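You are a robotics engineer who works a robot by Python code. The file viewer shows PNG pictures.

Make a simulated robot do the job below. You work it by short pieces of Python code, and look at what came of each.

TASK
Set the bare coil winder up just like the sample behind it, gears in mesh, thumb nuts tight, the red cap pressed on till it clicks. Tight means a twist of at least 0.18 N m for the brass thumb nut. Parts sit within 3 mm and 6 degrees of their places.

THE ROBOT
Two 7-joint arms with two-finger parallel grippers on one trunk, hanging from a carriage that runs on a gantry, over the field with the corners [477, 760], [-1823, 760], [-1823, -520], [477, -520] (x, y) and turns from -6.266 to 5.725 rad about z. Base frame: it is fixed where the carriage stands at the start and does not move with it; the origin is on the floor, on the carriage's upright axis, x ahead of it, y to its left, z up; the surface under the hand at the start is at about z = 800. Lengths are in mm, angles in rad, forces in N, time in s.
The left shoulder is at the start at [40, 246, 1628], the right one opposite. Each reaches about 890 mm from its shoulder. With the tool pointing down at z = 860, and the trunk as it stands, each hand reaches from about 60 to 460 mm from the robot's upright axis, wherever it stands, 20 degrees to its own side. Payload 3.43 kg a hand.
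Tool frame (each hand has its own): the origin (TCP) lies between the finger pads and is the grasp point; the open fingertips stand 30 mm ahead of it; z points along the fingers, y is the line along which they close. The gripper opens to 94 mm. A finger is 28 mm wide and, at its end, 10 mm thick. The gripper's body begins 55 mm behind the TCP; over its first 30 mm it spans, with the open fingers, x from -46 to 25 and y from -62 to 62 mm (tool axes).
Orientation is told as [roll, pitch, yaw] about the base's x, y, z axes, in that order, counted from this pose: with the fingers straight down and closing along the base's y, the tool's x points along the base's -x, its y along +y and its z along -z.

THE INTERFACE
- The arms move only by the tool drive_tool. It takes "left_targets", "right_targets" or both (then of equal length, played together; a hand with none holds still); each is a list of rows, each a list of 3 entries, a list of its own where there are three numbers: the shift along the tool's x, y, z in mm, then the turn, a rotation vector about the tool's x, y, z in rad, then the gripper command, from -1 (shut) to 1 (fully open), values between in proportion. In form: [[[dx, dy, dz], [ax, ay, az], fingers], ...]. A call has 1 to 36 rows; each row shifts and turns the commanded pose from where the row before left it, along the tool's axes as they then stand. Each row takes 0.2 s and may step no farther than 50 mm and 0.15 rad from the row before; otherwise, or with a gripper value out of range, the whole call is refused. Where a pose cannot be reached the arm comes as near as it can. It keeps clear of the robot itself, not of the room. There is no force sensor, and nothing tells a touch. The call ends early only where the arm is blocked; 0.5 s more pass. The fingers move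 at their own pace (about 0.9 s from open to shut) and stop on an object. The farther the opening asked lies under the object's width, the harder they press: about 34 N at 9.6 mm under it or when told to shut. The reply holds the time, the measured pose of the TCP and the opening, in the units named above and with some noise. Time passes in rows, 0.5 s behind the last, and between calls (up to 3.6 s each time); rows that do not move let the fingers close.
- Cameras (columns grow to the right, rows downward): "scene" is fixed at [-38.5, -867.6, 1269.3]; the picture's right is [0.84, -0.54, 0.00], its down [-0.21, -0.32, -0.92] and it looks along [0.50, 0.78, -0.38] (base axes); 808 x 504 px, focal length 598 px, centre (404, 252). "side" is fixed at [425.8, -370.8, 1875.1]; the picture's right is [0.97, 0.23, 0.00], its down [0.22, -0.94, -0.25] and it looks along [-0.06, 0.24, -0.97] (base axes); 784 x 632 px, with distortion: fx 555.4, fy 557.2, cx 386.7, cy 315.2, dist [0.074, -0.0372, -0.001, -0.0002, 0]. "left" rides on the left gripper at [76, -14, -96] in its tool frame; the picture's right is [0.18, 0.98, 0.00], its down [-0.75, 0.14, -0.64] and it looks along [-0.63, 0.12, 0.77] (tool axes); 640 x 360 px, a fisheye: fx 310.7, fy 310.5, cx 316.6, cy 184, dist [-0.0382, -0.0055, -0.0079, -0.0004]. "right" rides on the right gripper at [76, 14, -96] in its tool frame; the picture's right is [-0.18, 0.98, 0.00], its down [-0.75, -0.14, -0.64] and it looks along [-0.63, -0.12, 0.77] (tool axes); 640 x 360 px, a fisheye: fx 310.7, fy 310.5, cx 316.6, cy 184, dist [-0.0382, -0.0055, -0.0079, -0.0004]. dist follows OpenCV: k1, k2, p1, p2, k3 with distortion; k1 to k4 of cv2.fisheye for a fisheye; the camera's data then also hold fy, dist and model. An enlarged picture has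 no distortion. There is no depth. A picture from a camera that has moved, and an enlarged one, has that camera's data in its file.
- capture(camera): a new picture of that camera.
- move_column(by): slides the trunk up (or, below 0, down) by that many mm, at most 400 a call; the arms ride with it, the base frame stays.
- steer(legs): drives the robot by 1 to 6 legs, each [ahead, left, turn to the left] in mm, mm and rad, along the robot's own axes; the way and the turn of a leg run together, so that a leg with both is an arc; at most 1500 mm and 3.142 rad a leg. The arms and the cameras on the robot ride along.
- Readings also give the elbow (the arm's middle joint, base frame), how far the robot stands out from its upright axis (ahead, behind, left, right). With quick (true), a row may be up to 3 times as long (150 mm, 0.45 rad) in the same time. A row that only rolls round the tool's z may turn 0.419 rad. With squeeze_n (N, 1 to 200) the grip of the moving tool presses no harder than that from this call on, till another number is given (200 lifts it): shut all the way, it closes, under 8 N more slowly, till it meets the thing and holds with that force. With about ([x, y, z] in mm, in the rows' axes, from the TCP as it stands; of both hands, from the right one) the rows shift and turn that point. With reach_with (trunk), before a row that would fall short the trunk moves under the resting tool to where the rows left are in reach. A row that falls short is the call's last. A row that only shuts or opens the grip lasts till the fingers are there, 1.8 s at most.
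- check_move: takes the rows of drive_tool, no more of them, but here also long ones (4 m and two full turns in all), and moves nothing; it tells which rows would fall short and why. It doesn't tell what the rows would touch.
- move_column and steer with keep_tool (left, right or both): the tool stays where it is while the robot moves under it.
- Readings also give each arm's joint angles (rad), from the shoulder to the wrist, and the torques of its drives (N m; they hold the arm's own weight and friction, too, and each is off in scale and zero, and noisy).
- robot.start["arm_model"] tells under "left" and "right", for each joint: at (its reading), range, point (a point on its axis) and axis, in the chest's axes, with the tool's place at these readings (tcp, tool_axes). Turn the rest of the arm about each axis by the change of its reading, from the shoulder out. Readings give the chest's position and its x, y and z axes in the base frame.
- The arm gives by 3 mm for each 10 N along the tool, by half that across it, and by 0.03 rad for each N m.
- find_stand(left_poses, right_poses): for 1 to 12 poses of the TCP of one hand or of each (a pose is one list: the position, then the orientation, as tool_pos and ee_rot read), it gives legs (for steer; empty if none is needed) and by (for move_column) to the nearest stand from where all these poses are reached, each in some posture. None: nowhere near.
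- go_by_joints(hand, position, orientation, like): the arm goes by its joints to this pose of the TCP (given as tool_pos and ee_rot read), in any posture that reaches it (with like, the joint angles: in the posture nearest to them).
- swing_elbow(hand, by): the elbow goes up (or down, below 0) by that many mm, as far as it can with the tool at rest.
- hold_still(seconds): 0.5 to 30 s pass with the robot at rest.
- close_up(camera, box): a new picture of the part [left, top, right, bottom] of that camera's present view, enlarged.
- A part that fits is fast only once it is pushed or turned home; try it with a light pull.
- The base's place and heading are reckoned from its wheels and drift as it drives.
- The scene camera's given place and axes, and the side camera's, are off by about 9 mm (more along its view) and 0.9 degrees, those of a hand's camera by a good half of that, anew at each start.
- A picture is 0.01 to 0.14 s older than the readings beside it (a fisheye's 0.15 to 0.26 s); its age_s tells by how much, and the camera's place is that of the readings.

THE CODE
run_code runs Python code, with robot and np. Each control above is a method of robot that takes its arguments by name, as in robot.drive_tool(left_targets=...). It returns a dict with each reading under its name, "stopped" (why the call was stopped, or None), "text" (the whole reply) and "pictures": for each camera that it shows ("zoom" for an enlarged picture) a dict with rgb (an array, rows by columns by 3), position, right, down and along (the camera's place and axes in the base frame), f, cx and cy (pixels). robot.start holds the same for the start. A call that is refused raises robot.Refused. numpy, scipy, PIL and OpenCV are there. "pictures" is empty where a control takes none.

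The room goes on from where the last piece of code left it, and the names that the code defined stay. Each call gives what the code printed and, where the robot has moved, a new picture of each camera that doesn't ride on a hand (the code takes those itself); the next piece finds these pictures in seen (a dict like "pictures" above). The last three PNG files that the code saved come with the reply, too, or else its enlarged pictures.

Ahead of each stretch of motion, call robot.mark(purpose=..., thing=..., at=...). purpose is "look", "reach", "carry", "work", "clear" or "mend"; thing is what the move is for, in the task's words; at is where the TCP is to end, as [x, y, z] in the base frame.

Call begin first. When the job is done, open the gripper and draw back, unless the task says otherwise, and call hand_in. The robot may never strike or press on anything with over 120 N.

Request:
begin()

```text
The code runs in /workdir/runs/start0.
time_s: 0.0
left_tool_pos: [463.8, -9.5, 1085.1]
left_ee_rot: [0.0, -0.001, 0.0]
left_grip_width: 93.9
left_joint angles: [0.276, -0.154, -0.504, 1.234, -0.131, -1.548, 0.656]
left_joint torques: [10.8, -5.68, 0.68, 9.3, -0.09, -0.06, -0.14]
left_elbow: [158.3, 180.1, 1316.9]
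right_tool_pos: [345.8, -356.4, 1127.8]
right_ee_rot: [-0.002, 0.0, 0.0]
right_grip_width: 94.1
right_joint angles: [-0.185, -0.077, 0.354, 1.934, -0.042, -1.735, -0.323]
right_joint torques: [5.57, 2.08, -0.75, 9.41, -0.12, 0.04, -0.08]
right_elbow: [4.0, -229.2, 1287.5]
trunk travel left (down, up): [-781.0, 0.0]
robot x, y, heading: [-3.0, 1.0, 0.0]
stands out: [517.0, 94.0, 312.0, 419.0]
chest position: [-0.1, 0.2, 1628.5]
chest axes: [[1.0, 0.0, 0.0], [0.0, 1.0, 0.0], [0.0, 0.0, 1.0]]
at 0 s; pictures: scene, side
```

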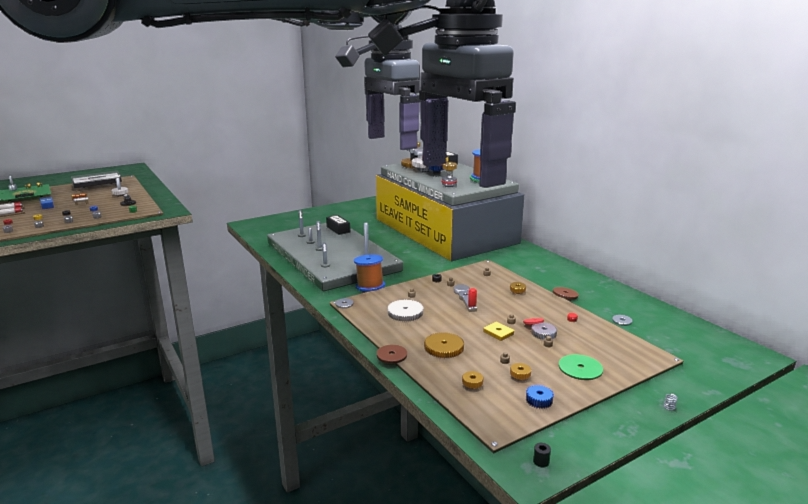

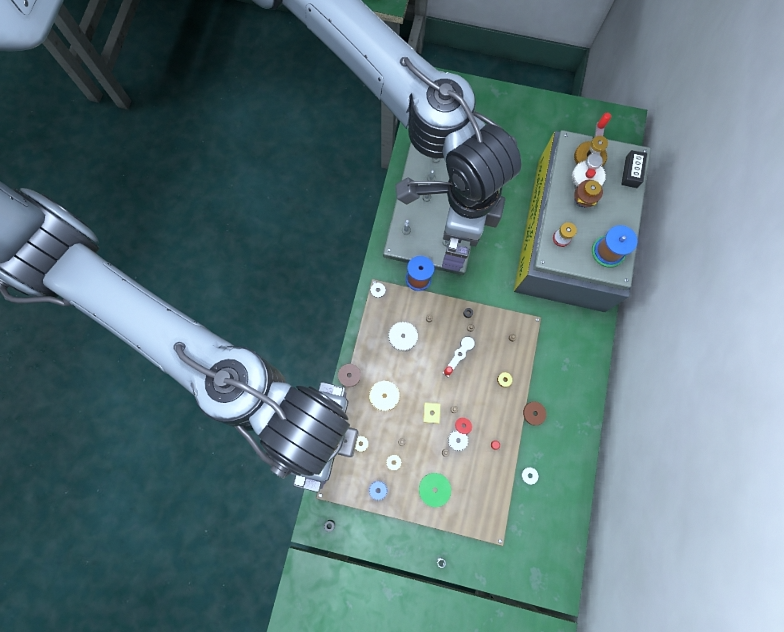

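```python
from PIL import Image
import json
print(robot.start.keys())
print(robot.start['text'])
print(robot.start['arm_model'])
def save(p,name):
    Image.fromarray(p['rgb']).save(name)
def zoom(cam,box,name):
    r=robot.close_up(camera=cam,box=box)
    p=r['pictures']['zoom']; save(p,name); return p
z1=zoom('scene',[385,125,505,205],'a.png')
z2=zoom('side',[545,105,665,285],'b.png')
z3=zoom('scene',[260,200,410,300],'c.png')
for z in (z1,z2,z3): print({k:(v if k!='rgb' else v.shape) for k,v in z.items()})
```

```text
dict_keys(['stopped', 'text', 'time_s', 'left_tool_pos', 'left_ee_rot', 'left_grip_width', 'left_joint angles', 'left_joint torques', 'left_elbow', 'right_tool_pos', 'right_ee_rot', 'right_grip_width', 'right_joint angles', 'right_joint torques', 'right_elbow', 'trunk travel left (down, up)', 'robot x, y, heading', 'stands out', 'chest position', 'chest axes', 'pictures', 'arm_model'])
time_s: 0.0
left_tool_pos: [463.8, -9.5, 1085.1]
left_ee_rot: [0.0, -0.001, 0.0]
left_grip_width: 93.9
left_joint angles: [0.276, -0.154, -0.504, 1.234, -0.131, -1.548, 0.656]
left_joint torques: [10.8, -5.68, 0.68, 9.3, -0.09, -0.06, -0.14]
left_elbow: [158.3, 180.1, 1316.9]
right_tool_pos: [345.8, -356.4, 1127.8]
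right_ee_rot: [-0.002, 0.0, 0.0]
right_grip_width: 94.1
right_joint angles: [-0.185, -0.077, 0.354, 1.934, -0.042, -1.735, -0.323]
right_joint torques: [5.57, 2.08, -0.75, 9.41, -0.12, 0.04, -0.08]
right_elbow: [4.0, -229.2, 1287.5]
trunk travel left (down, up): [-781.0, 0.0]
robot x, y, heading: [-3.0, 1.0, 0.0]
stands out: [517.0, 94.0, 312.0, 419.0]
chest position: [-0.1, 0.2, 1628.5]
chest axes: [[1.0, 0.0, 0.0], [0.0, 1.0, 0.0], [0.0, 0.0, 1.0]]
{'left': {'at': [0.27594, -0.15341, -0.50423, 1.23395, -0.13038, -1.54863, 0.65537], 'range': [[-1.15192, 2.96706], [-0.40143, 2.56563], [-2.56563, 2.56563], [0.03491, 2.51327], [-1.46608, 1.46608], [-2.00713, 2.00713], [-3.00197, 3.00197]], 'point': [[40.0, 173.2, 0.0], [40.0, 246.2, 0.0], [67.4, 230.6, -96.6], [157.0, 179.5, -312.4], [401.3, 38.1, -349.9], [463.2, -9.6, -351.7], [463.2, -9.6, -406.7]], 'axis': [[0.0, -1.0, 0.0], [0.9622, 0.0, 0.2725], [-0.2693, 0.1529, 0.9508], [-0.5013, -0.8653, -0.0029], [0.0176, -0.0135, 0.9998], [-0.6095, -0.7928, 0.0], [0.0, 0.0, 1.0]], 'slides': [False, False, False, False, False, False, False], 'tcp': [463.2, -9.6, -541.7], 'tool_axes': [[-1.0, 0.0, 0.0], [0.0, 1.0, 0.0], [0.0, 0.0, -1.0]]}, 'right': {'at': [-0.18431, -0.07645, 0.355, 1.934, -0.04119, -1.73486, -0.32219], 'range': [[-1.15192, 2.96706], [-0.40143, 2.56563], [-2.56563, 2.56563], [0.03491, 2.51327], [-1.46608, 1.46608], [-2.00713, 2.00713], [-3.00197, 3.00197]], 'point': [[40.0, -173.2, 0.0], [40.0, -246.2, 0.0], [21.4, -238.4, -99.6], [6.8, -231.1, -338.3], [272.6, -332.1, -322.9], [345.7, -356.6, -310.1], [345.7, -356.6, -365.1]], 'axis': [[0.0, -1.0, 0.0], [-0.9831, 0.0, 0.1832], [-0.1827, 0.0764, -0.9802], [-0.3549, -0.9349, -0.0067], [0.155, -0.0517, -0.9866], [-0.3166, -0.9486, 0.0], [0.0, 0.0, -1.0]], 'slides':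 [False, False, False, False, False, False, False], 'tcp': [345.7, -356.6, -500.1], 'tool_axes': [[-1.0, -0.0001, 0.0], [-0.0001, 1.0, 0.0], [0.0, 0.0, -1.0]]}}
{'position': array([ -38.5, -867.6, 1269.3]), 'right': array([ 0.8407, -0.5415,  0.    ]), 'down': array([-0.2084, -0.3234, -0.923 ]), 'along': array([ 0.4998,  0.776 , -0.3847]), 'f': 3764.3, 'cx': 145.7, 'cy': 800.1, 'age_s': 0.045, 'rgb': (504, 808, 3)}
{'position': array([ 425.8, -370.8, 1875.1]), 'right': array([0.9731, 0.2306, 0.    ]), 'down': array([ 0.2233, -0.9426, -0.2481]), 'along': array([-0.0572,  0.2414, -0.9687]), 'f': 1997.9, 'cx': -381.4, 'cy': 742.1, 'age_s': 0.058, 'rgb': (636, 784, 3)}
{'position': array([ -38.5, -867.6, 1269.3]), 'right': array([ 0.8407, -0.5415,  0.    ]), 'down': array([-0.2084, -0.3234, -0.923 ]), 'along': array([ 0.4998,  0.776 , -0.3847]), 'f': 3011.4, 'cx': 751.8, 'cy': 262.1, 'age_s': 0.045, 'rgb': (504, 808, 3)}
at 0 s; pictures: a.png, b.png, c.png
```

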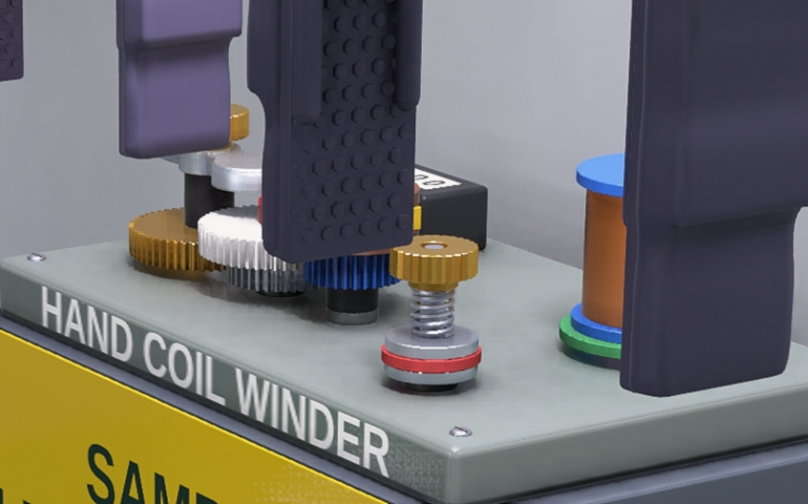

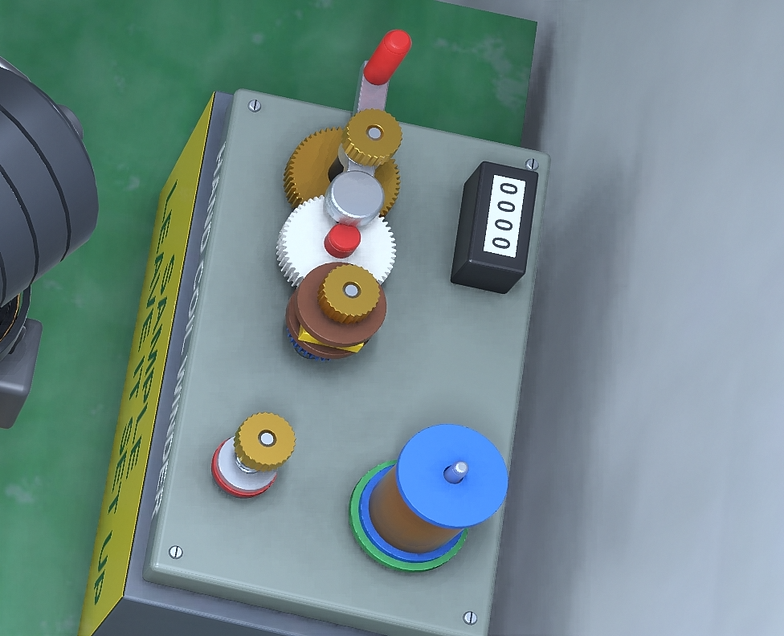

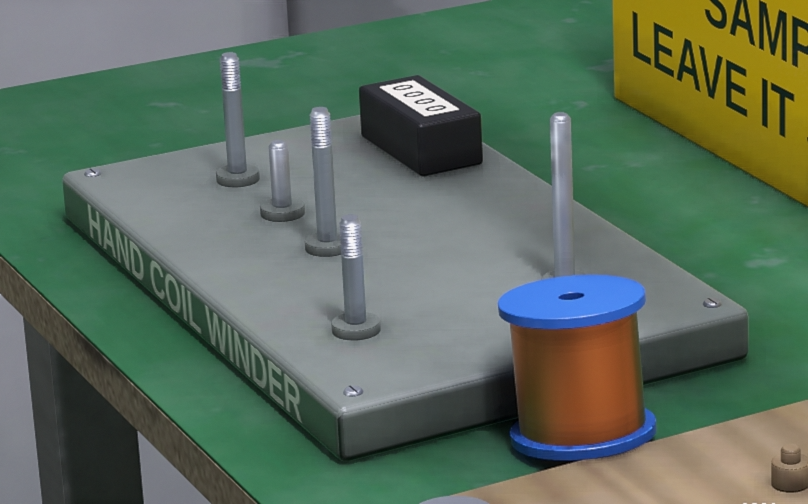

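```python
Z={}
Z['s1']=zoom('scene',[320,250,520,375],'a.png')
Z['s2']=zoom('scene',[470,260,650,372],'b.png')
Z['s3']=zoom('scene',[440,335,700,480],'c.png')
```

```text
at 0 s; pictures: a.png, b.png, c.png
```

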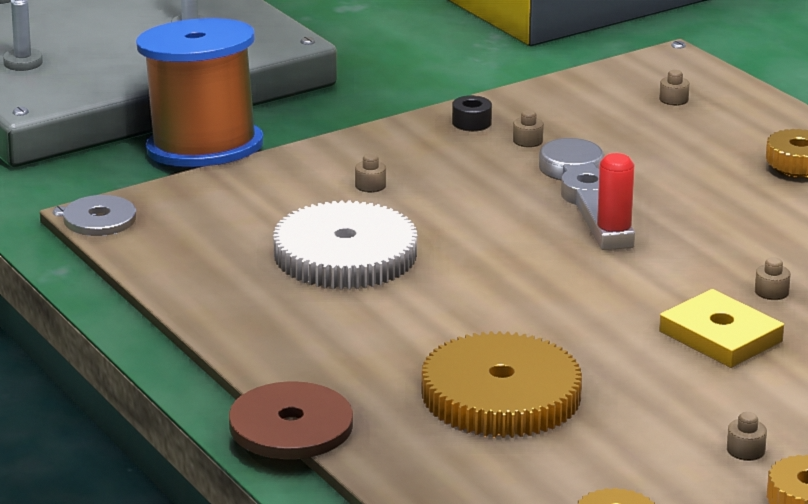

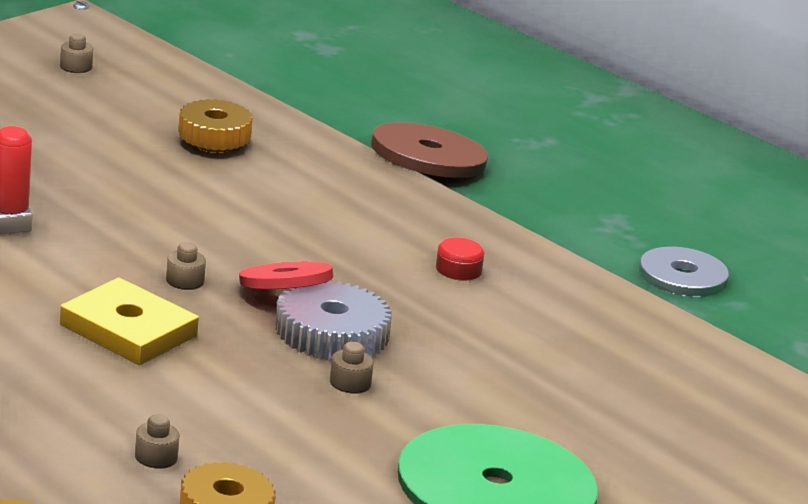

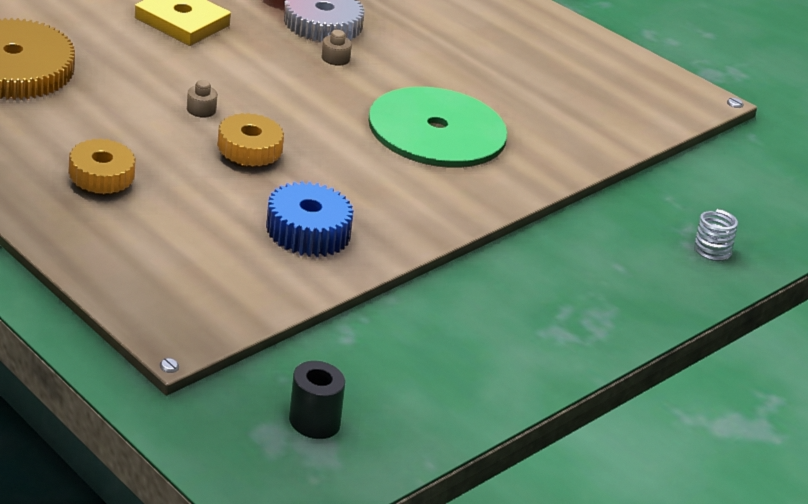

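```python
Z['t1']=zoom('side',[335,250,535,410],'a.png')
Z['t2']=zoom('side',[410,370,570,500],'b.png')
Z['t3']=zoom('side',[310,420,500,580],'c.png')
```

```text
at 0 s; pictures: a.png, b.png, c.png
```

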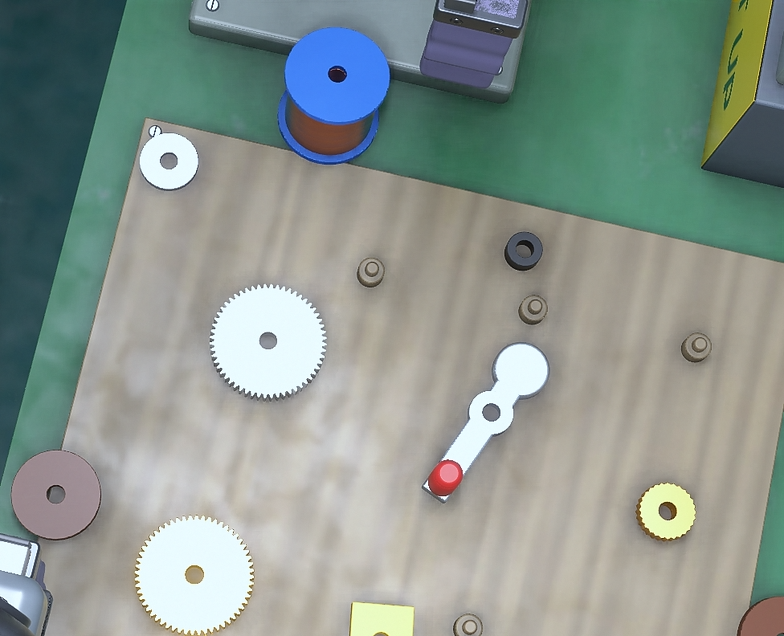

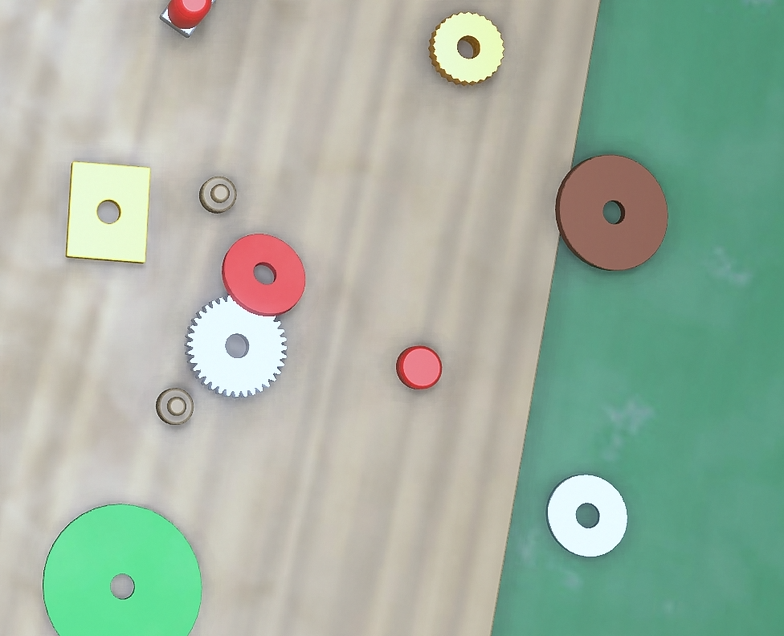

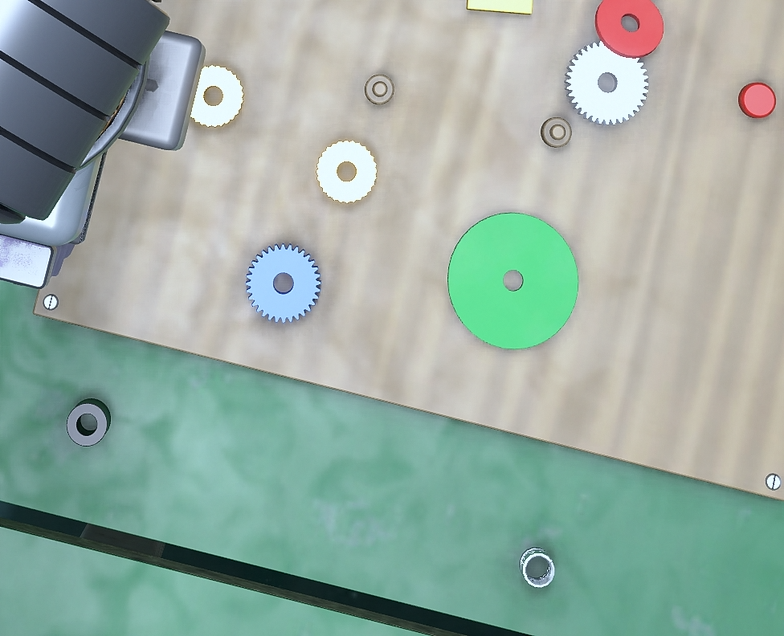

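```python
def cap(cam,name=None):
    r=robot.capture(camera=cam); p=r['pictures'][cam]
    if name: save(p,name)
    return p
L0=cap('left','a.png'); R0=cap('right','b.png')
for z in (L0,R0): print({k:(v if k!='rgb' else v.shape) for k,v in z.items()})
Z['samp_t']=zoom('side',[560,130,630,220],'c.png')
print({k:(v if k!='rgb' else v.shape) for k,v in seen['side'].items()} if 'seen' in globals() else None)
```

```text
{'position': array([ 386.7,  -23.7, 1184.1]), 'right': array([-1.836e-01,  9.830e-01, -4.000e-04]), 'down': array([0.7531, 0.1409, 0.6427]), 'along': array([ 0.6318,  0.1177, -0.7661]), 'f': 310.7, 'cx': 316.6, 'cy': 184.0, 'fy': 310.5, 'dist': array([-0.0382, -0.0055, -0.0079, -0.0004]), 'model': 'fisheye', 'age_s': 0.258, 'rgb': (360, 640, 3)}
{'position': array([ 268.9, -342.4, 1224.6]), 'right': array([1.833e-01, 9.830e-01, 7.000e-04]), 'down': array([ 0.7536, -0.1409,  0.6421]), 'along': array([ 0.6314, -0.1171, -0.7666]), 'f': 310.7, 'cx': 316.6, 'cy': 184.0, 'fy': 310.5, 'dist': array([-0.0382, -0.0055, -0.0079, -0.0004]), 'model': 'fisheye', 'age_s': 0.257, 'rgb': (360, 640, 3)}
{'position': array([ 425.8, -370.8, 1875.1]), 'right': array([0.9731, 0.2306, 0.    ]), 'down': array([ 0.2233, -0.9426, -0.2481]), 'along': array([-0.0572,  0.2414, -0.9687]), 'f': 555.4, 'cx': 386.7, 'cy': 315.2, 'fy': 557.2, 'dist': array([ 0.074 , -0.0372, -0.001 , -0.0002,  0.    ]), 'model': 'radial', 'age_s': 0.058, 'rgb': (632, 784, 3)}
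at 0 s; pictures: a.png, b.png, c.png
```

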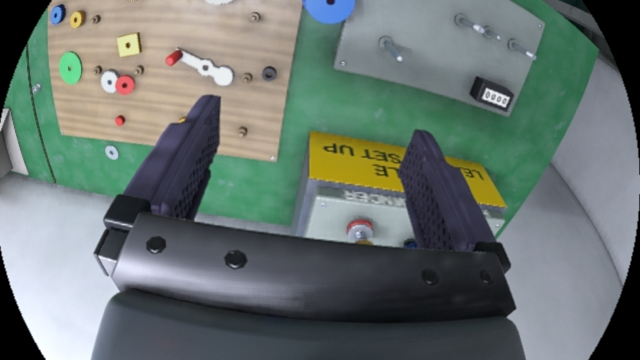

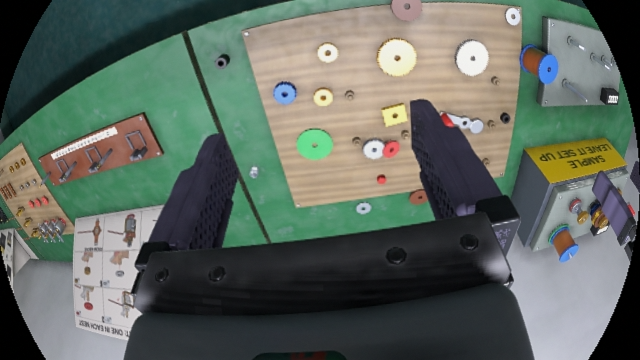

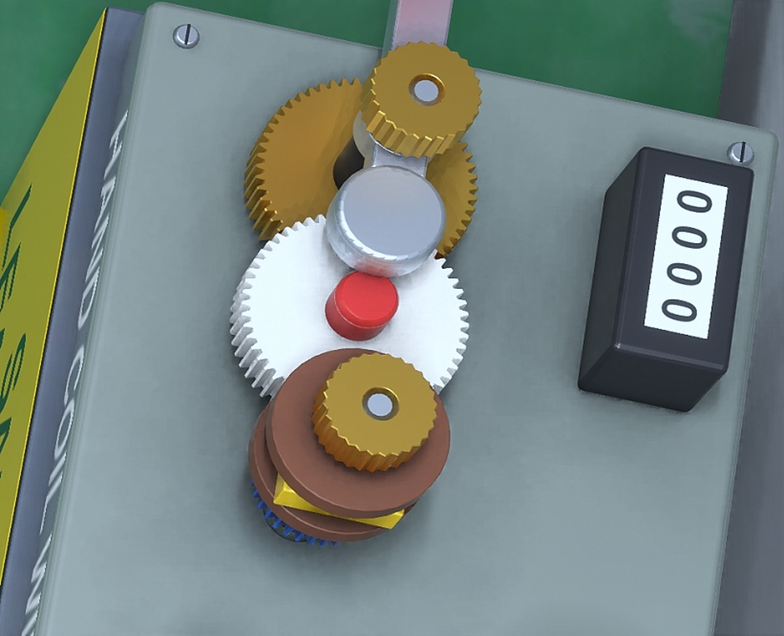

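```python
Z['l1']=zoom('left',[330,0,560,125],'a.png')
Z['r1']=zoom('right',[235,10,435,180],'b.png')
Z['r2']=zoom('right',[540,170,640,270],'c.png')
for k in ('l1','r1','r2'):
    z=Z[k]; print({k:(v if k!='rgb' else v.shape) for k,v in z.items()})
```

```text
{'position': array([ 386.7,  -23.7, 1184.1]), 'right': array([-1.836e-01,  9.830e-01, -4.000e-04]), 'down': array([0.7531, 0.1409, 0.6427]), 'along': array([ 0.6318,  0.1177, -0.7661]), 'f': 482.2, 'cx': -21.2, 'cy': 616.4, 'age_s': 0.258, 'rgb': (640, 640, 3)}
{'position': array([ 268.9, -342.4, 1224.6]), 'right': array([1.833e-01, 9.830e-01, 7.000e-04]), 'down': array([ 0.7536, -0.1409,  0.6421]), 'along': array([ 0.6314, -0.1171, -0.7666]), 'f': 825.9, 'cx': 255.1, 'cy': 608.2, 'age_s': 0.257, 'rgb': (640, 640, 3)}
{'position': array([ 268.9, -342.4, 1224.6]), 'right': array([1.833e-01, 9.830e-01, 7.000e-04]), 'down': array([ 0.7536, -0.1409,  0.6421]), 'along': array([ 0.6314, -0.1171, -0.7666]), 'f': 149.2, 'cx': 319.8, 'cy': 319.8, 'age_s': 0.257, 'rgb': (640, 640, 3)}
at 0 s; pictures: a.png, b.png, c.png
```

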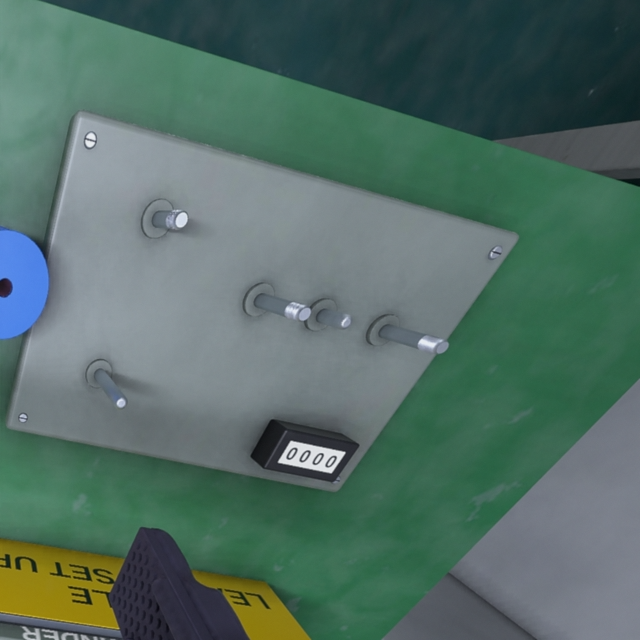

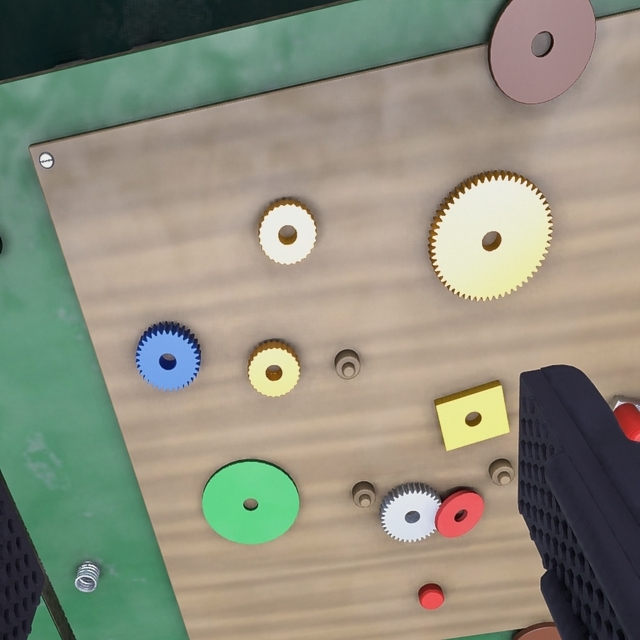

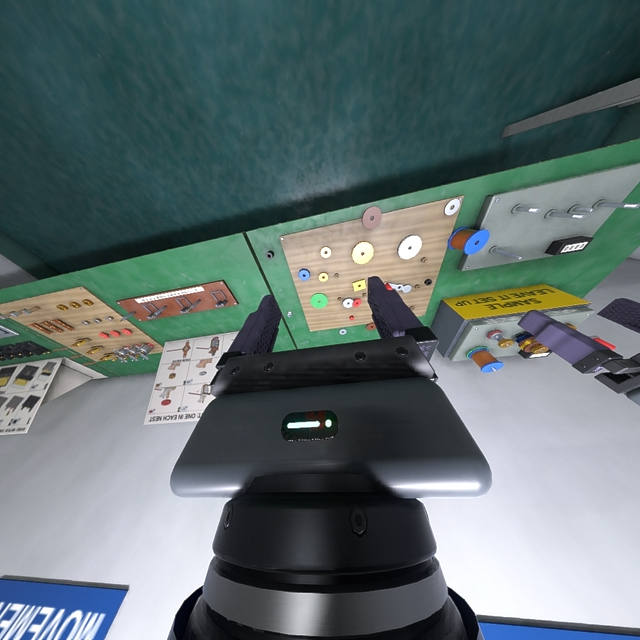

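```python
Z['r3']=zoom('right',[565,190,612,240],'a.png')
Z['l2']=zoom('left',[335,200,425,260],'b.png')
Z['s4']=zoom('scene',[395,140,465,190],'c.png')
for k in ('r3','l2','s4'):
    z=Z[k]; print({k:(v if k!='rgb' else v.shape) for k,v in z.items()})
```

```text
{'position': array([ 268.9, -342.4, 1224.6]), 'right': array([1.833e-01, 9.830e-01, 7.000e-04]), 'down': array([ 0.7536, -0.1409,  0.6421]), 'along': array([ 0.6314, -0.1171, -0.7666]), 'f': 1197.8, 'cx': -1298.0, 'cy': 120.4, 'age_s': 0.257, 'rgb': (640, 640, 3)}
{'position': array([ 386.7,  -23.7, 1184.1]), 'right': array([-1.836e-01,  9.830e-01, -4.000e-04]), 'down': array([0.7531, 0.1409, 0.6427]), 'along': array([ 0.6318,  0.1177, -0.7661]), 'f': 2029.4, 'cx': -120.8, 'cy': 0.3, 'age_s': 0.258, 'rgb': (640, 640, 3)}
{'position': array([ -38.5, -867.6, 1269.3]), 'right': array([ 0.8407, -0.5415,  0.    ]), 'down': array([-0.2084, -0.3234, -0.923 ]), 'along': array([ 0.4998,  0.776 , -0.3847]), 'f': 6022.9, 'cx': 141.9, 'cy': 1129.0, 'age_s': 0.045, 'rgb': (504, 808, 3)}
at 0 s; pictures: a.png, b.png, c.png
```

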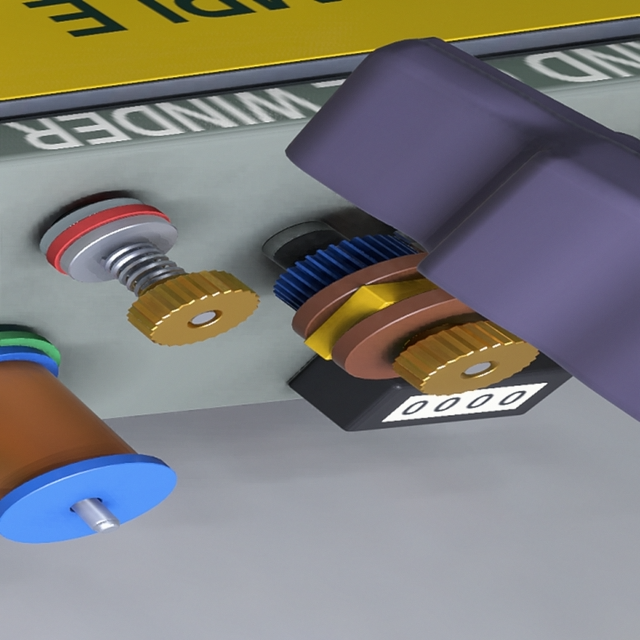

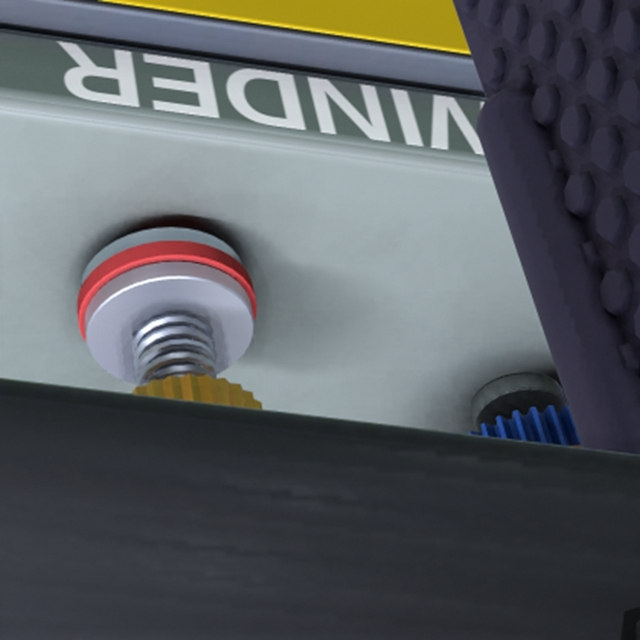

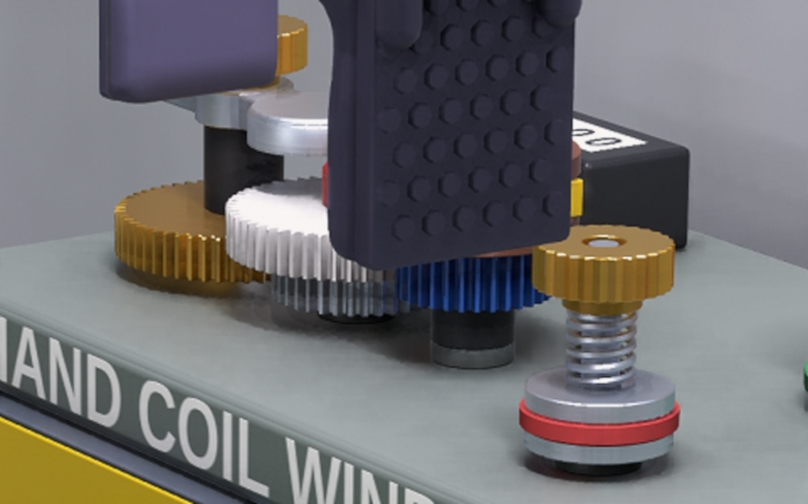

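```python
import cv2
from scipy.spatial.transform import Rotation as Rot
from scipy.optimize import least_squares
np.set_printoptions(precision=2,suppress=True,linewidth=150)
Z['samp_s']=z1; Z['samp_t0']=z2; Z['w_s']=z3
CAM={'s1':'scene','s2':'scene','s3':'scene','s4':'scene','samp_s':'scene','w_s':'scene','t1':'side','t2':'side','t3':'side','samp_t':'side','samp_t0':'side','l1':'left','l2':'left','r1':'right','r3':'right'}
for k,c in CAM.items(): Z[k]['cam']=c
def axes(p):
    A=np.array([p['right'],p['down'],p['along']],float).T
    U,_,V=np.linalg.svd(A); return U@V
def ray0(p,uv):
    d=axes(p)@np.array([(uv[0]-p['cx'])/p['f'],(uv[1]-p['cy'])/p['f'],1]); return np.array(p['position'],float),d/np.linalg.norm(d)
def tri0(obs):
    A=np.zeros((3,3));b=np.zeros(3);rs=[]
    for k,uv in obs:
        o,d=ray0(Z[k],uv); M=np.eye(3)-np.outer(d,d); A+=M;b+=M@o; rs.append((o,M))
    X=np.linalg.solve(A,b); return X,[round(float(np.linalg.norm(M@(X-o))),1) for o,M in rs]
OBS={
'B1':[('s1',(59,212)),('t1',(155,131))],
'B3':[('s3',(169,365)),('t3',(51,301)),('r1',(46,160))],
'B4':[('s3',(735,102)),('t3',(773,481))],
'W1':[('w_s',(353,391)),('t1',(212,5)),('l1',(90.5,139.5))],
'W2':[('w_s',(711,302)),('l1',(23,418))],
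'W3':[('w_s',(92,172)),('l1',(495,252.5))],
'p1':[('w_s',(229,55)),('l1',(441,347))],
'p2':[('w_s',(277,144)),('l1',(346,322))],
'p3':[('w_s',(319,110)),('l1',(304,313.5))],
'p4':[('w_s',(350,221)),('l1',(180,219))],
'p5':[('w_s',(560,115)),('l1',(121,403))],
'spool':[('w_s',(571,296)),('t1',(338,74)),('l1',(4,287))],
'washA':[('s1',(99.5,211)),('t1',(168.5,161))],
'white':[('s1',(345,233)),('t1',(268,340.5))],
'brass':[('s1',(501.5,371)),('t1',(194.5,574)),('r1',(491.5,240.5))],
'brownA':[('s1',(291,413)),('t1',(56,494)),('r1',(542,44))],
'spS':[('s1',(472,103)),('t1',(524.5,249))],
'crank':[('s1',(587,178)),('t1',(491,412))],
'yellow':[('s1',(721.5,318.5)),('t2',(108.5,212)),('r1',(473.5,418.5))],
'nutC':[('s2',(216,114)),('t2',(469,47))],
'brownB':[('s2',(430,144)),('t2',(614,212))],
'red':[('s2',(285.5,269)),('t2',(265,273))  ,('r1',(461,516))],
'steel':[('s2',(335,307.5)),('t2',(237,345.5)),('r1',(412,517))],
'cap':[('s2',(460,248)),('t2',(420,367)),('r1',(431.5,598))],
'washB':[('s2',(684,266)),('t2',(587.5,515.5))],
'green':[('s3',(437.5,122)),('t3',(513,280)),('r1',(250.5,504))],
'nutA':[('s3',(102,157)),('t3',(213.5,96)),('r1',(287.5,234.5))],
'nutB':[('s3',(251.5,130.5)),('t3',(346.5,171.5)),('r1',(274,372.5))],
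'blue':[('s3',(310.5,205.5)),('t3',(283,283)),('r1',(167.5,361))],
'spL':[('s3',(319,377)),('t3',(87,424.5))],
'spring':[('s3',(718,219)),('t3',(538,569))],
'S_n4':[('samp_s',(434,245)),('samp_t0',(267.5,439)),('r3',(204,318))],
'S_W1':[('samp_s',(460,431)),('samp_t0',(175.5,552))],
'S_W3':[('samp_s',(36,257)),('samp_t0',(254,105))],
'S_n3':[('samp_t0',(351.5,290.5)),('r3',(478,368))],
}
for k,o in OBS.items(): print(k,*tri0(o))
```

```text
B1 [333.9  -52.77 811.42] [12.6, 12.6]
B3 [ 333.42 -459.6   806.02] [11.1, 10.4, 8.5]
B4 [ 659.49 -468.03  809.68] [9.8, 9.8]
W1 [348.96  22.31 823.07] [16.3, 12.0, 7.3]
W2 [506.04  25.57 814.55] [10.7, 10.7]
W3 [357.18 271.4  826.34] [10.5, 10.5]
p1 [404.91 233.46 878.97] [11.1, 11.1]
p2 [405.14 192.25 852.15] [11.2, 11.2]
p3 [405.13 149.79 878.93] [11.2, 11.2]
p4 [380.06  72.19 863.59] [11.0, 11.0]
p5 [466.18  69.26 885.79] [11.3, 11.3]
spool [419.22 -10.35 853.31] [16.1, 11.0, 7.3]
washA [344.73 -68.06 815.47] [12.7, 12.7]
white [ 413.48 -148.14  820.6 ] [12.0, 12.0]
brass [ 404.25 -262.27  818.78] [13.8, 9.2, 7.4]
brownA [ 330.23 -240.06  815.59] [13.2, 9.9, 6.3]
spS [527.92 -73.73 819.62] [12.8, 12.8]
crank [ 527.49 -157.78  817.57] [12.1, 12.1]
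yellow [ 498.09 -272.42  814.78] [14.5, 8.5, 8.8]
nutC [ 619.6  -186.69  821.29] [11.9, 11.9]
brownB [ 686.65 -234.53  810.  ] [11.8, 11.8]
red [ 560.79 -281.19  815.12] [14.9, 8.6, 9.3]
steel [ 556.05 -309.81  814.95] [14.8, 8.7, 9.3]
cap [ 624.61 -301.46  812.32] [15.4, 8.1, 10.0]
washB [ 695.59 -347.09  806.22] [10.8, 10.8]
green [ 533.18 -403.67  807.91] [13.6, 9.1, 9.7]
nutA [ 382.78 -356.32  819.9 ] [12.5, 9.4, 8.3]
nutB [ 449.17 -374.71  818.59] [13.1, 9.2, 9.0]
blue [ 432.79 -427.72  817.79] [12.4, 9.6, 9.1]
spL [ 359.31 -511.1   826.58] [8.2, 8.2]
spring [ 563.96 -525.15  819.6 ] [8.8, 8.8]
S_n4 [650.43  67.55 975.01] [17.8, 9.1, 8.8]
S_W1 [627.59  14.   933.79] [13.2, 13.2]
S_W3 [629.08 269.17 934.16] [15.5, 15.5]
S_n3 [669.24 154.35 985.2 ] [0.6, 0.6]
at 0 s; pictures: none, as the robot has not moved
```

```python
CAMS=['scene','side','left','right']
CORR={c:np.zeros(6) for c in CAMS}   # in camera axes: dt(3), rotvec(3)
def pose(p,corr=None):
    c=(corr or CORR)[p['cam']]
    A=axes(p); return np.array(p['position'],float)+A@c[:3], A@Rot.from_rotvec(c[3:]).as_matrix()
def proj(p,X,corr=None):
    o,A=pose(p,corr); q=(np.atleast_2d(X)-o)@A
    x=q[:,0]/q[:,2];y=q[:,1]/q[:,2]
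    if p.get('model')=='fisheye':
        r=np.hypot(q[:,0],q[:,1]); th=np.arctan2(r,q[:,2]); k=p['dist']
        td=th*(1+k[0]*th**2+k[1]*th**4+k[2]*th**6+k[3]*th**8)
        uv=np.c_[p['cx']+p['f']*td*q[:,0]/r,p['cy']+p['fy']*td*q[:,1]/r]
    elif p.get('model')=='radial':
        k1,k2,p1,p2,k3=p['dist']; r2=x*x+y*y; s=1+k1*r2+k2*r2*r2+k3*r2**3
        uv=np.c_[p['cx']+p['f']*(x*s+2*p1*x*y+p2*(r2+2*x*x)),p['cy']+p['fy']*(y*s+p1*(r2+2*y*y)+2*p2*x*y)]
    else: uv=np.c_[p['cx']+p['f']*x,p['cy']+p['f']*y]
    return uv if np.ndim(X)>1 else uv[0]
def ray(p,uv):
    o,A=pose(p); d=A@np.array([(uv[0]-p['cx'])/p['f'],(uv[1]-p['cy'])/p['f'],1]); return o,d/np.linalg.norm(d)
def onz(p,uv,z):
    o,d=ray(p,uv); return o+d*(z-o[2])/d[2]
def BA(OBS):
    names=list(OBS); X0=np.array([tri0(OBS[n])[0] for n in names])
    def res(v):
        corr={c:v[6*i:6*i+6] for i,c in enumerate(CAMS)}; X=v[24:].reshape(-1,3); r=[]
        for n,x in zip(names,X):
            for k,uv in OBS[n]: r+=list((proj(Z[k],x,corr)-uv)/0.8)
        for c in CAMS:
            s=1 if c in('scene','side') else .55
            r+=list(corr[c]/(s*np.array([5,5,9,.009,.009,.009])))
        return np.array(r)
    s=least_squares(res,np.r_[np.concatenate([CORR[c] for c in CAMS]),X0.ravel()],loss='soft_l1',x_scale='jac')
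    for i,c in enumerate(CAMS): CORR[c]=s.x[6*i:6*i+6]
    return dict(zip(names,s.x[24:].reshape(-1,3)))
P=BA(OBS)
for c in CAMS: print(c,CORR[c][:3],np.degrees(CORR[c][3:]))
for n in P: print(n,P[n],[np.round(proj(Z[k],P[n])-uv,1).tolist() for k,uv in OBS[n]])
```

```text
scene [-3.9   3.02  0.71] [ 0.12 -0.95 -0.11]
side [ 3.54 -3.85  4.66] [-0.06  0.39 -0.09]
left [-0.79  0.45  2.29] [ 0.1   0.45 -0.13]
right [-1.01  0.39 -5.27] [-0.05 -0.26  0.21]
B1 [332.32 -36.84 800.4 ] [[0.4, 0.1], [-0.3, -0.3]]
B3 [ 332.79 -454.61  801.57] [[-0.1, -0.0], [-0.1, 0.4], [0.4, -0.1]]
B4 [ 664.8  -454.57  800.93] [[-0.2, 0.0], [0.1, 0.2]]
W1 [346.7   30.74 816.92] [[-0.2, 0.0], [0.5, -0.1], [-0.3, -0.1]]
W2 [495.34  31.49 816.62] [[0.3, -0.1], [0.3, -0.4]]
W3 [346.48 289.11 817.07] [[0.2, 0.1], [0.2, -0.1]]
p1 [395.72 249.67 871.21] [[-0.1, -0.0], [-0.0, 0.0]]
p2 [395.6  204.44 846.25] [[-0.0, -0.0], [-0.0, 0.0]]
p3 [395.84 160.18 874.03] [[-0.0, -0.0], [-0.0, 0.0]]
p4 [370.84  79.68 860.06] [[-0.2, -0.0], [-0.1, 0.1]]
p5 [456.31  75.1  885.97] [[-0.1, 0.0], [-0.1, 0.1]]
spool [417.58  -2.28 849.11] [[0.1, 0.0], [-0.5, -0.0], [0.2, 0.3]]
washA [343.46 -52.3  804.59] [[-0.2, -0.0], [0.2, 0.2]]
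white [ 413.71 -132.96  810.38] [[-0.0, -0.0], [0.0, 0.0]]
brass [ 404.96 -253.88  810.51] [[-0.2, 0.0], [0.1, 0.3], [0.2, 0.0]]
brownA [ 329.81 -231.13  805.9 ] [[0.1, 0.0], [0.0, 0.3], [0.3, -0.1]]
spS [528.63 -57.18 810.14] [[-0.0, -0.0], [0.0, 0.0]]
crank [ 528.94 -142.14  808.14] [[-0.0, -0.0], [0.0, 0.0]]
yellow [ 499.59 -264.39  808.31] [[0.2, -0.0], [-0.1, -0.5], [-0.5, 0.0]]
nutC [ 622.02 -170.93  812.64] [[0.1, 0.0], [-0.1, -0.1]]
brownB [ 689.99 -218.85  801.66] [[0.1, 0.0], [-0.1, -0.1]]
red [ 562.42 -273.37  809.87] [[0.0, -0.2], [0.2, -0.0], [-0.2, -0.5]]
steel [ 557.5  -302.43  810.1 ] [[-0.3, -0.1], [0.3, 0.5], [0.0, -0.4]]
cap [ 626.27 -293.99  808.87] [[0.2, 0.3], [-0.4, -0.2], [0.4, 1.5]]
washB [ 699.98 -332.36  797.87] [[0.2, -0.0], [-0.1, -0.2]]
green [ 533.92 -397.47  804.4 ] [[-0.2, 0.0], [0.0, 0.1], [0.0, 0.1]]
nutA [ 382.85 -349.93  813.58] [[0.2, 0.0], [-0.1, -0.3], [-0.1, 0.0]]
nutB [ 449.72 -368.46  813.51] [[-0.2, -0.0], [0.2, -0.1], [-0.4, 0.0]]
blue [ 432.96 -422.1   813.66] [[-0.2, 0.1], [0.1, -0.0], [-0.1, 0.2]]
spL [ 362.77 -499.75  815.11] [[0.2, 0.0], [-0.1, -0.2]]
spring [ 569.28 -512.79  810.03] [[-0.1, 0.0], [0.0, 0.1]]
S_n4 [652.25  80.22 971.48] [[0.2, 0.0], [-0.2, -0.3], [-0.0, -0.0]]
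S_W1 [627.85  31.16 926.69] [[-0.0, -0.0], [0.0, 0.0]]
S_W3 [627.85 290.21 926.06] [[-0.4, -0.1], [0.4, 0.4]]
S_n3 [677.28 160.46 984.29] [[-0.0, -0.0], [-0.0, 0.0]]
at 0 s; pictures: none, as the robot has not moved
```

```python
RAW={'scene':dict(robot.start['pictures']['scene'],cam='scene'),'side':dict(robot.start['pictures']['side'],cam='side')}
SIZE={'scene':(808,504),'side':(784,632),'left':(640,360),'right':(640,360)}
def zoom3(cam,X,half,name=None,raw=None):
    p=raw if raw is not None else RAW[cam]
    o,A=pose(p); X=np.array(X,float)
    d=(X-o); d/=np.linalg.norm(d); r=np.cross(A[:,1],d); r/=np.linalg.norm(r); dn=np.cross(d,r)
    uv=proj(p,np.array([X+half*(a*r+b*dn) for a,b in((1,0),(-1,0),(0,1),(0,-1))]))
    W,H=SIZE[cam]
    box=[max(0,uv[:,0].min()),max(0,uv[:,1].min()),min(W,uv[:,0].max()),min(H,uv[:,1].max())]
    box=[int(np.floor(box[0])),int(np.floor(box[1])),int(np.ceil(box[2])),int(np.ceil(box[3]))]
    r=robot.close_up(camera=cam,box=box); z=r['pictures']['zoom']; z['cam']=cam; z['reply']={k:v for k,v in r.items() if k not in('pictures',)}
    if name: save(z,name)
    return z
def sheet(ims,name,cols=3,w=400):
    ims=[cv2.resize(i,(w,int(w*i.shape[0]/i.shape[1])),interpolation=cv2.INTER_AREA) for i in ims]
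    h=max(i.shape[0] for i in ims); rows=(len(ims)+cols-1)//cols
    S=np.zeros((rows*h,cols*w,3),np.uint8)
    for n,i in enumerate(ims): S[(n//cols)*h:(n//cols)*h+i.shape[0],(n%cols)*w:(n%cols+1)*w]=i
    Image.fromarray(S).save(name)
PARTS=['brass','steel','white','blue','spS','spL','crank','nutA','nutB','nutC','cap','brownA','brownB','yellow','washA','washB','red','spring','green','spool']
ZS={};ZT={}
for n in PARTS:
    h={'crank':45,'spool':50,'green':38,'brass':36,'white':36}.get(n,28)
    c=P[n]-[0,0,4 if n!='spool' else 25]
    ZS[n]=zoom3('scene',c,h); ZT[n]=zoom3('side',c,h+5)
sheet([ZS[n]['rgb'] for n in PARTS[:9]],'a.png',3,520)
sheet([ZS[n]['rgb'] for n in PARTS[9:18]],'b.png',3,520)
sheet([ZS[n]['rgb'] for n in PARTS[18:]]+[ZT[n]['rgb'] for n in ('spool','red','spring','crank')],'c.png',3,520)
print({n:ZS[n]['f'] for n in PARTS})
```

```text
{'brass': 5904.8, 'steel': 7924.8, 'white': 6546.6, 'blue': 6407.3, 'spS': 9560.1, 'spL': 5576.7, 'crank': 5576.7, 'nutA': 6692.1, 'nutB': 6844.2, 'nutC': 9125.6, 'cap': 8139.0, 'brownA': 7528.6, 'brownB': 8857.2, 'yellow': 7924.8, 'washA': 8604.1, 'washB': 8365.1, 'red': 8139.0, 'spring': 6407.3, 'green': 5283.2, 'spool': 5283.2}
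at 0 s; pictures: a.png, b.png, c.png
```

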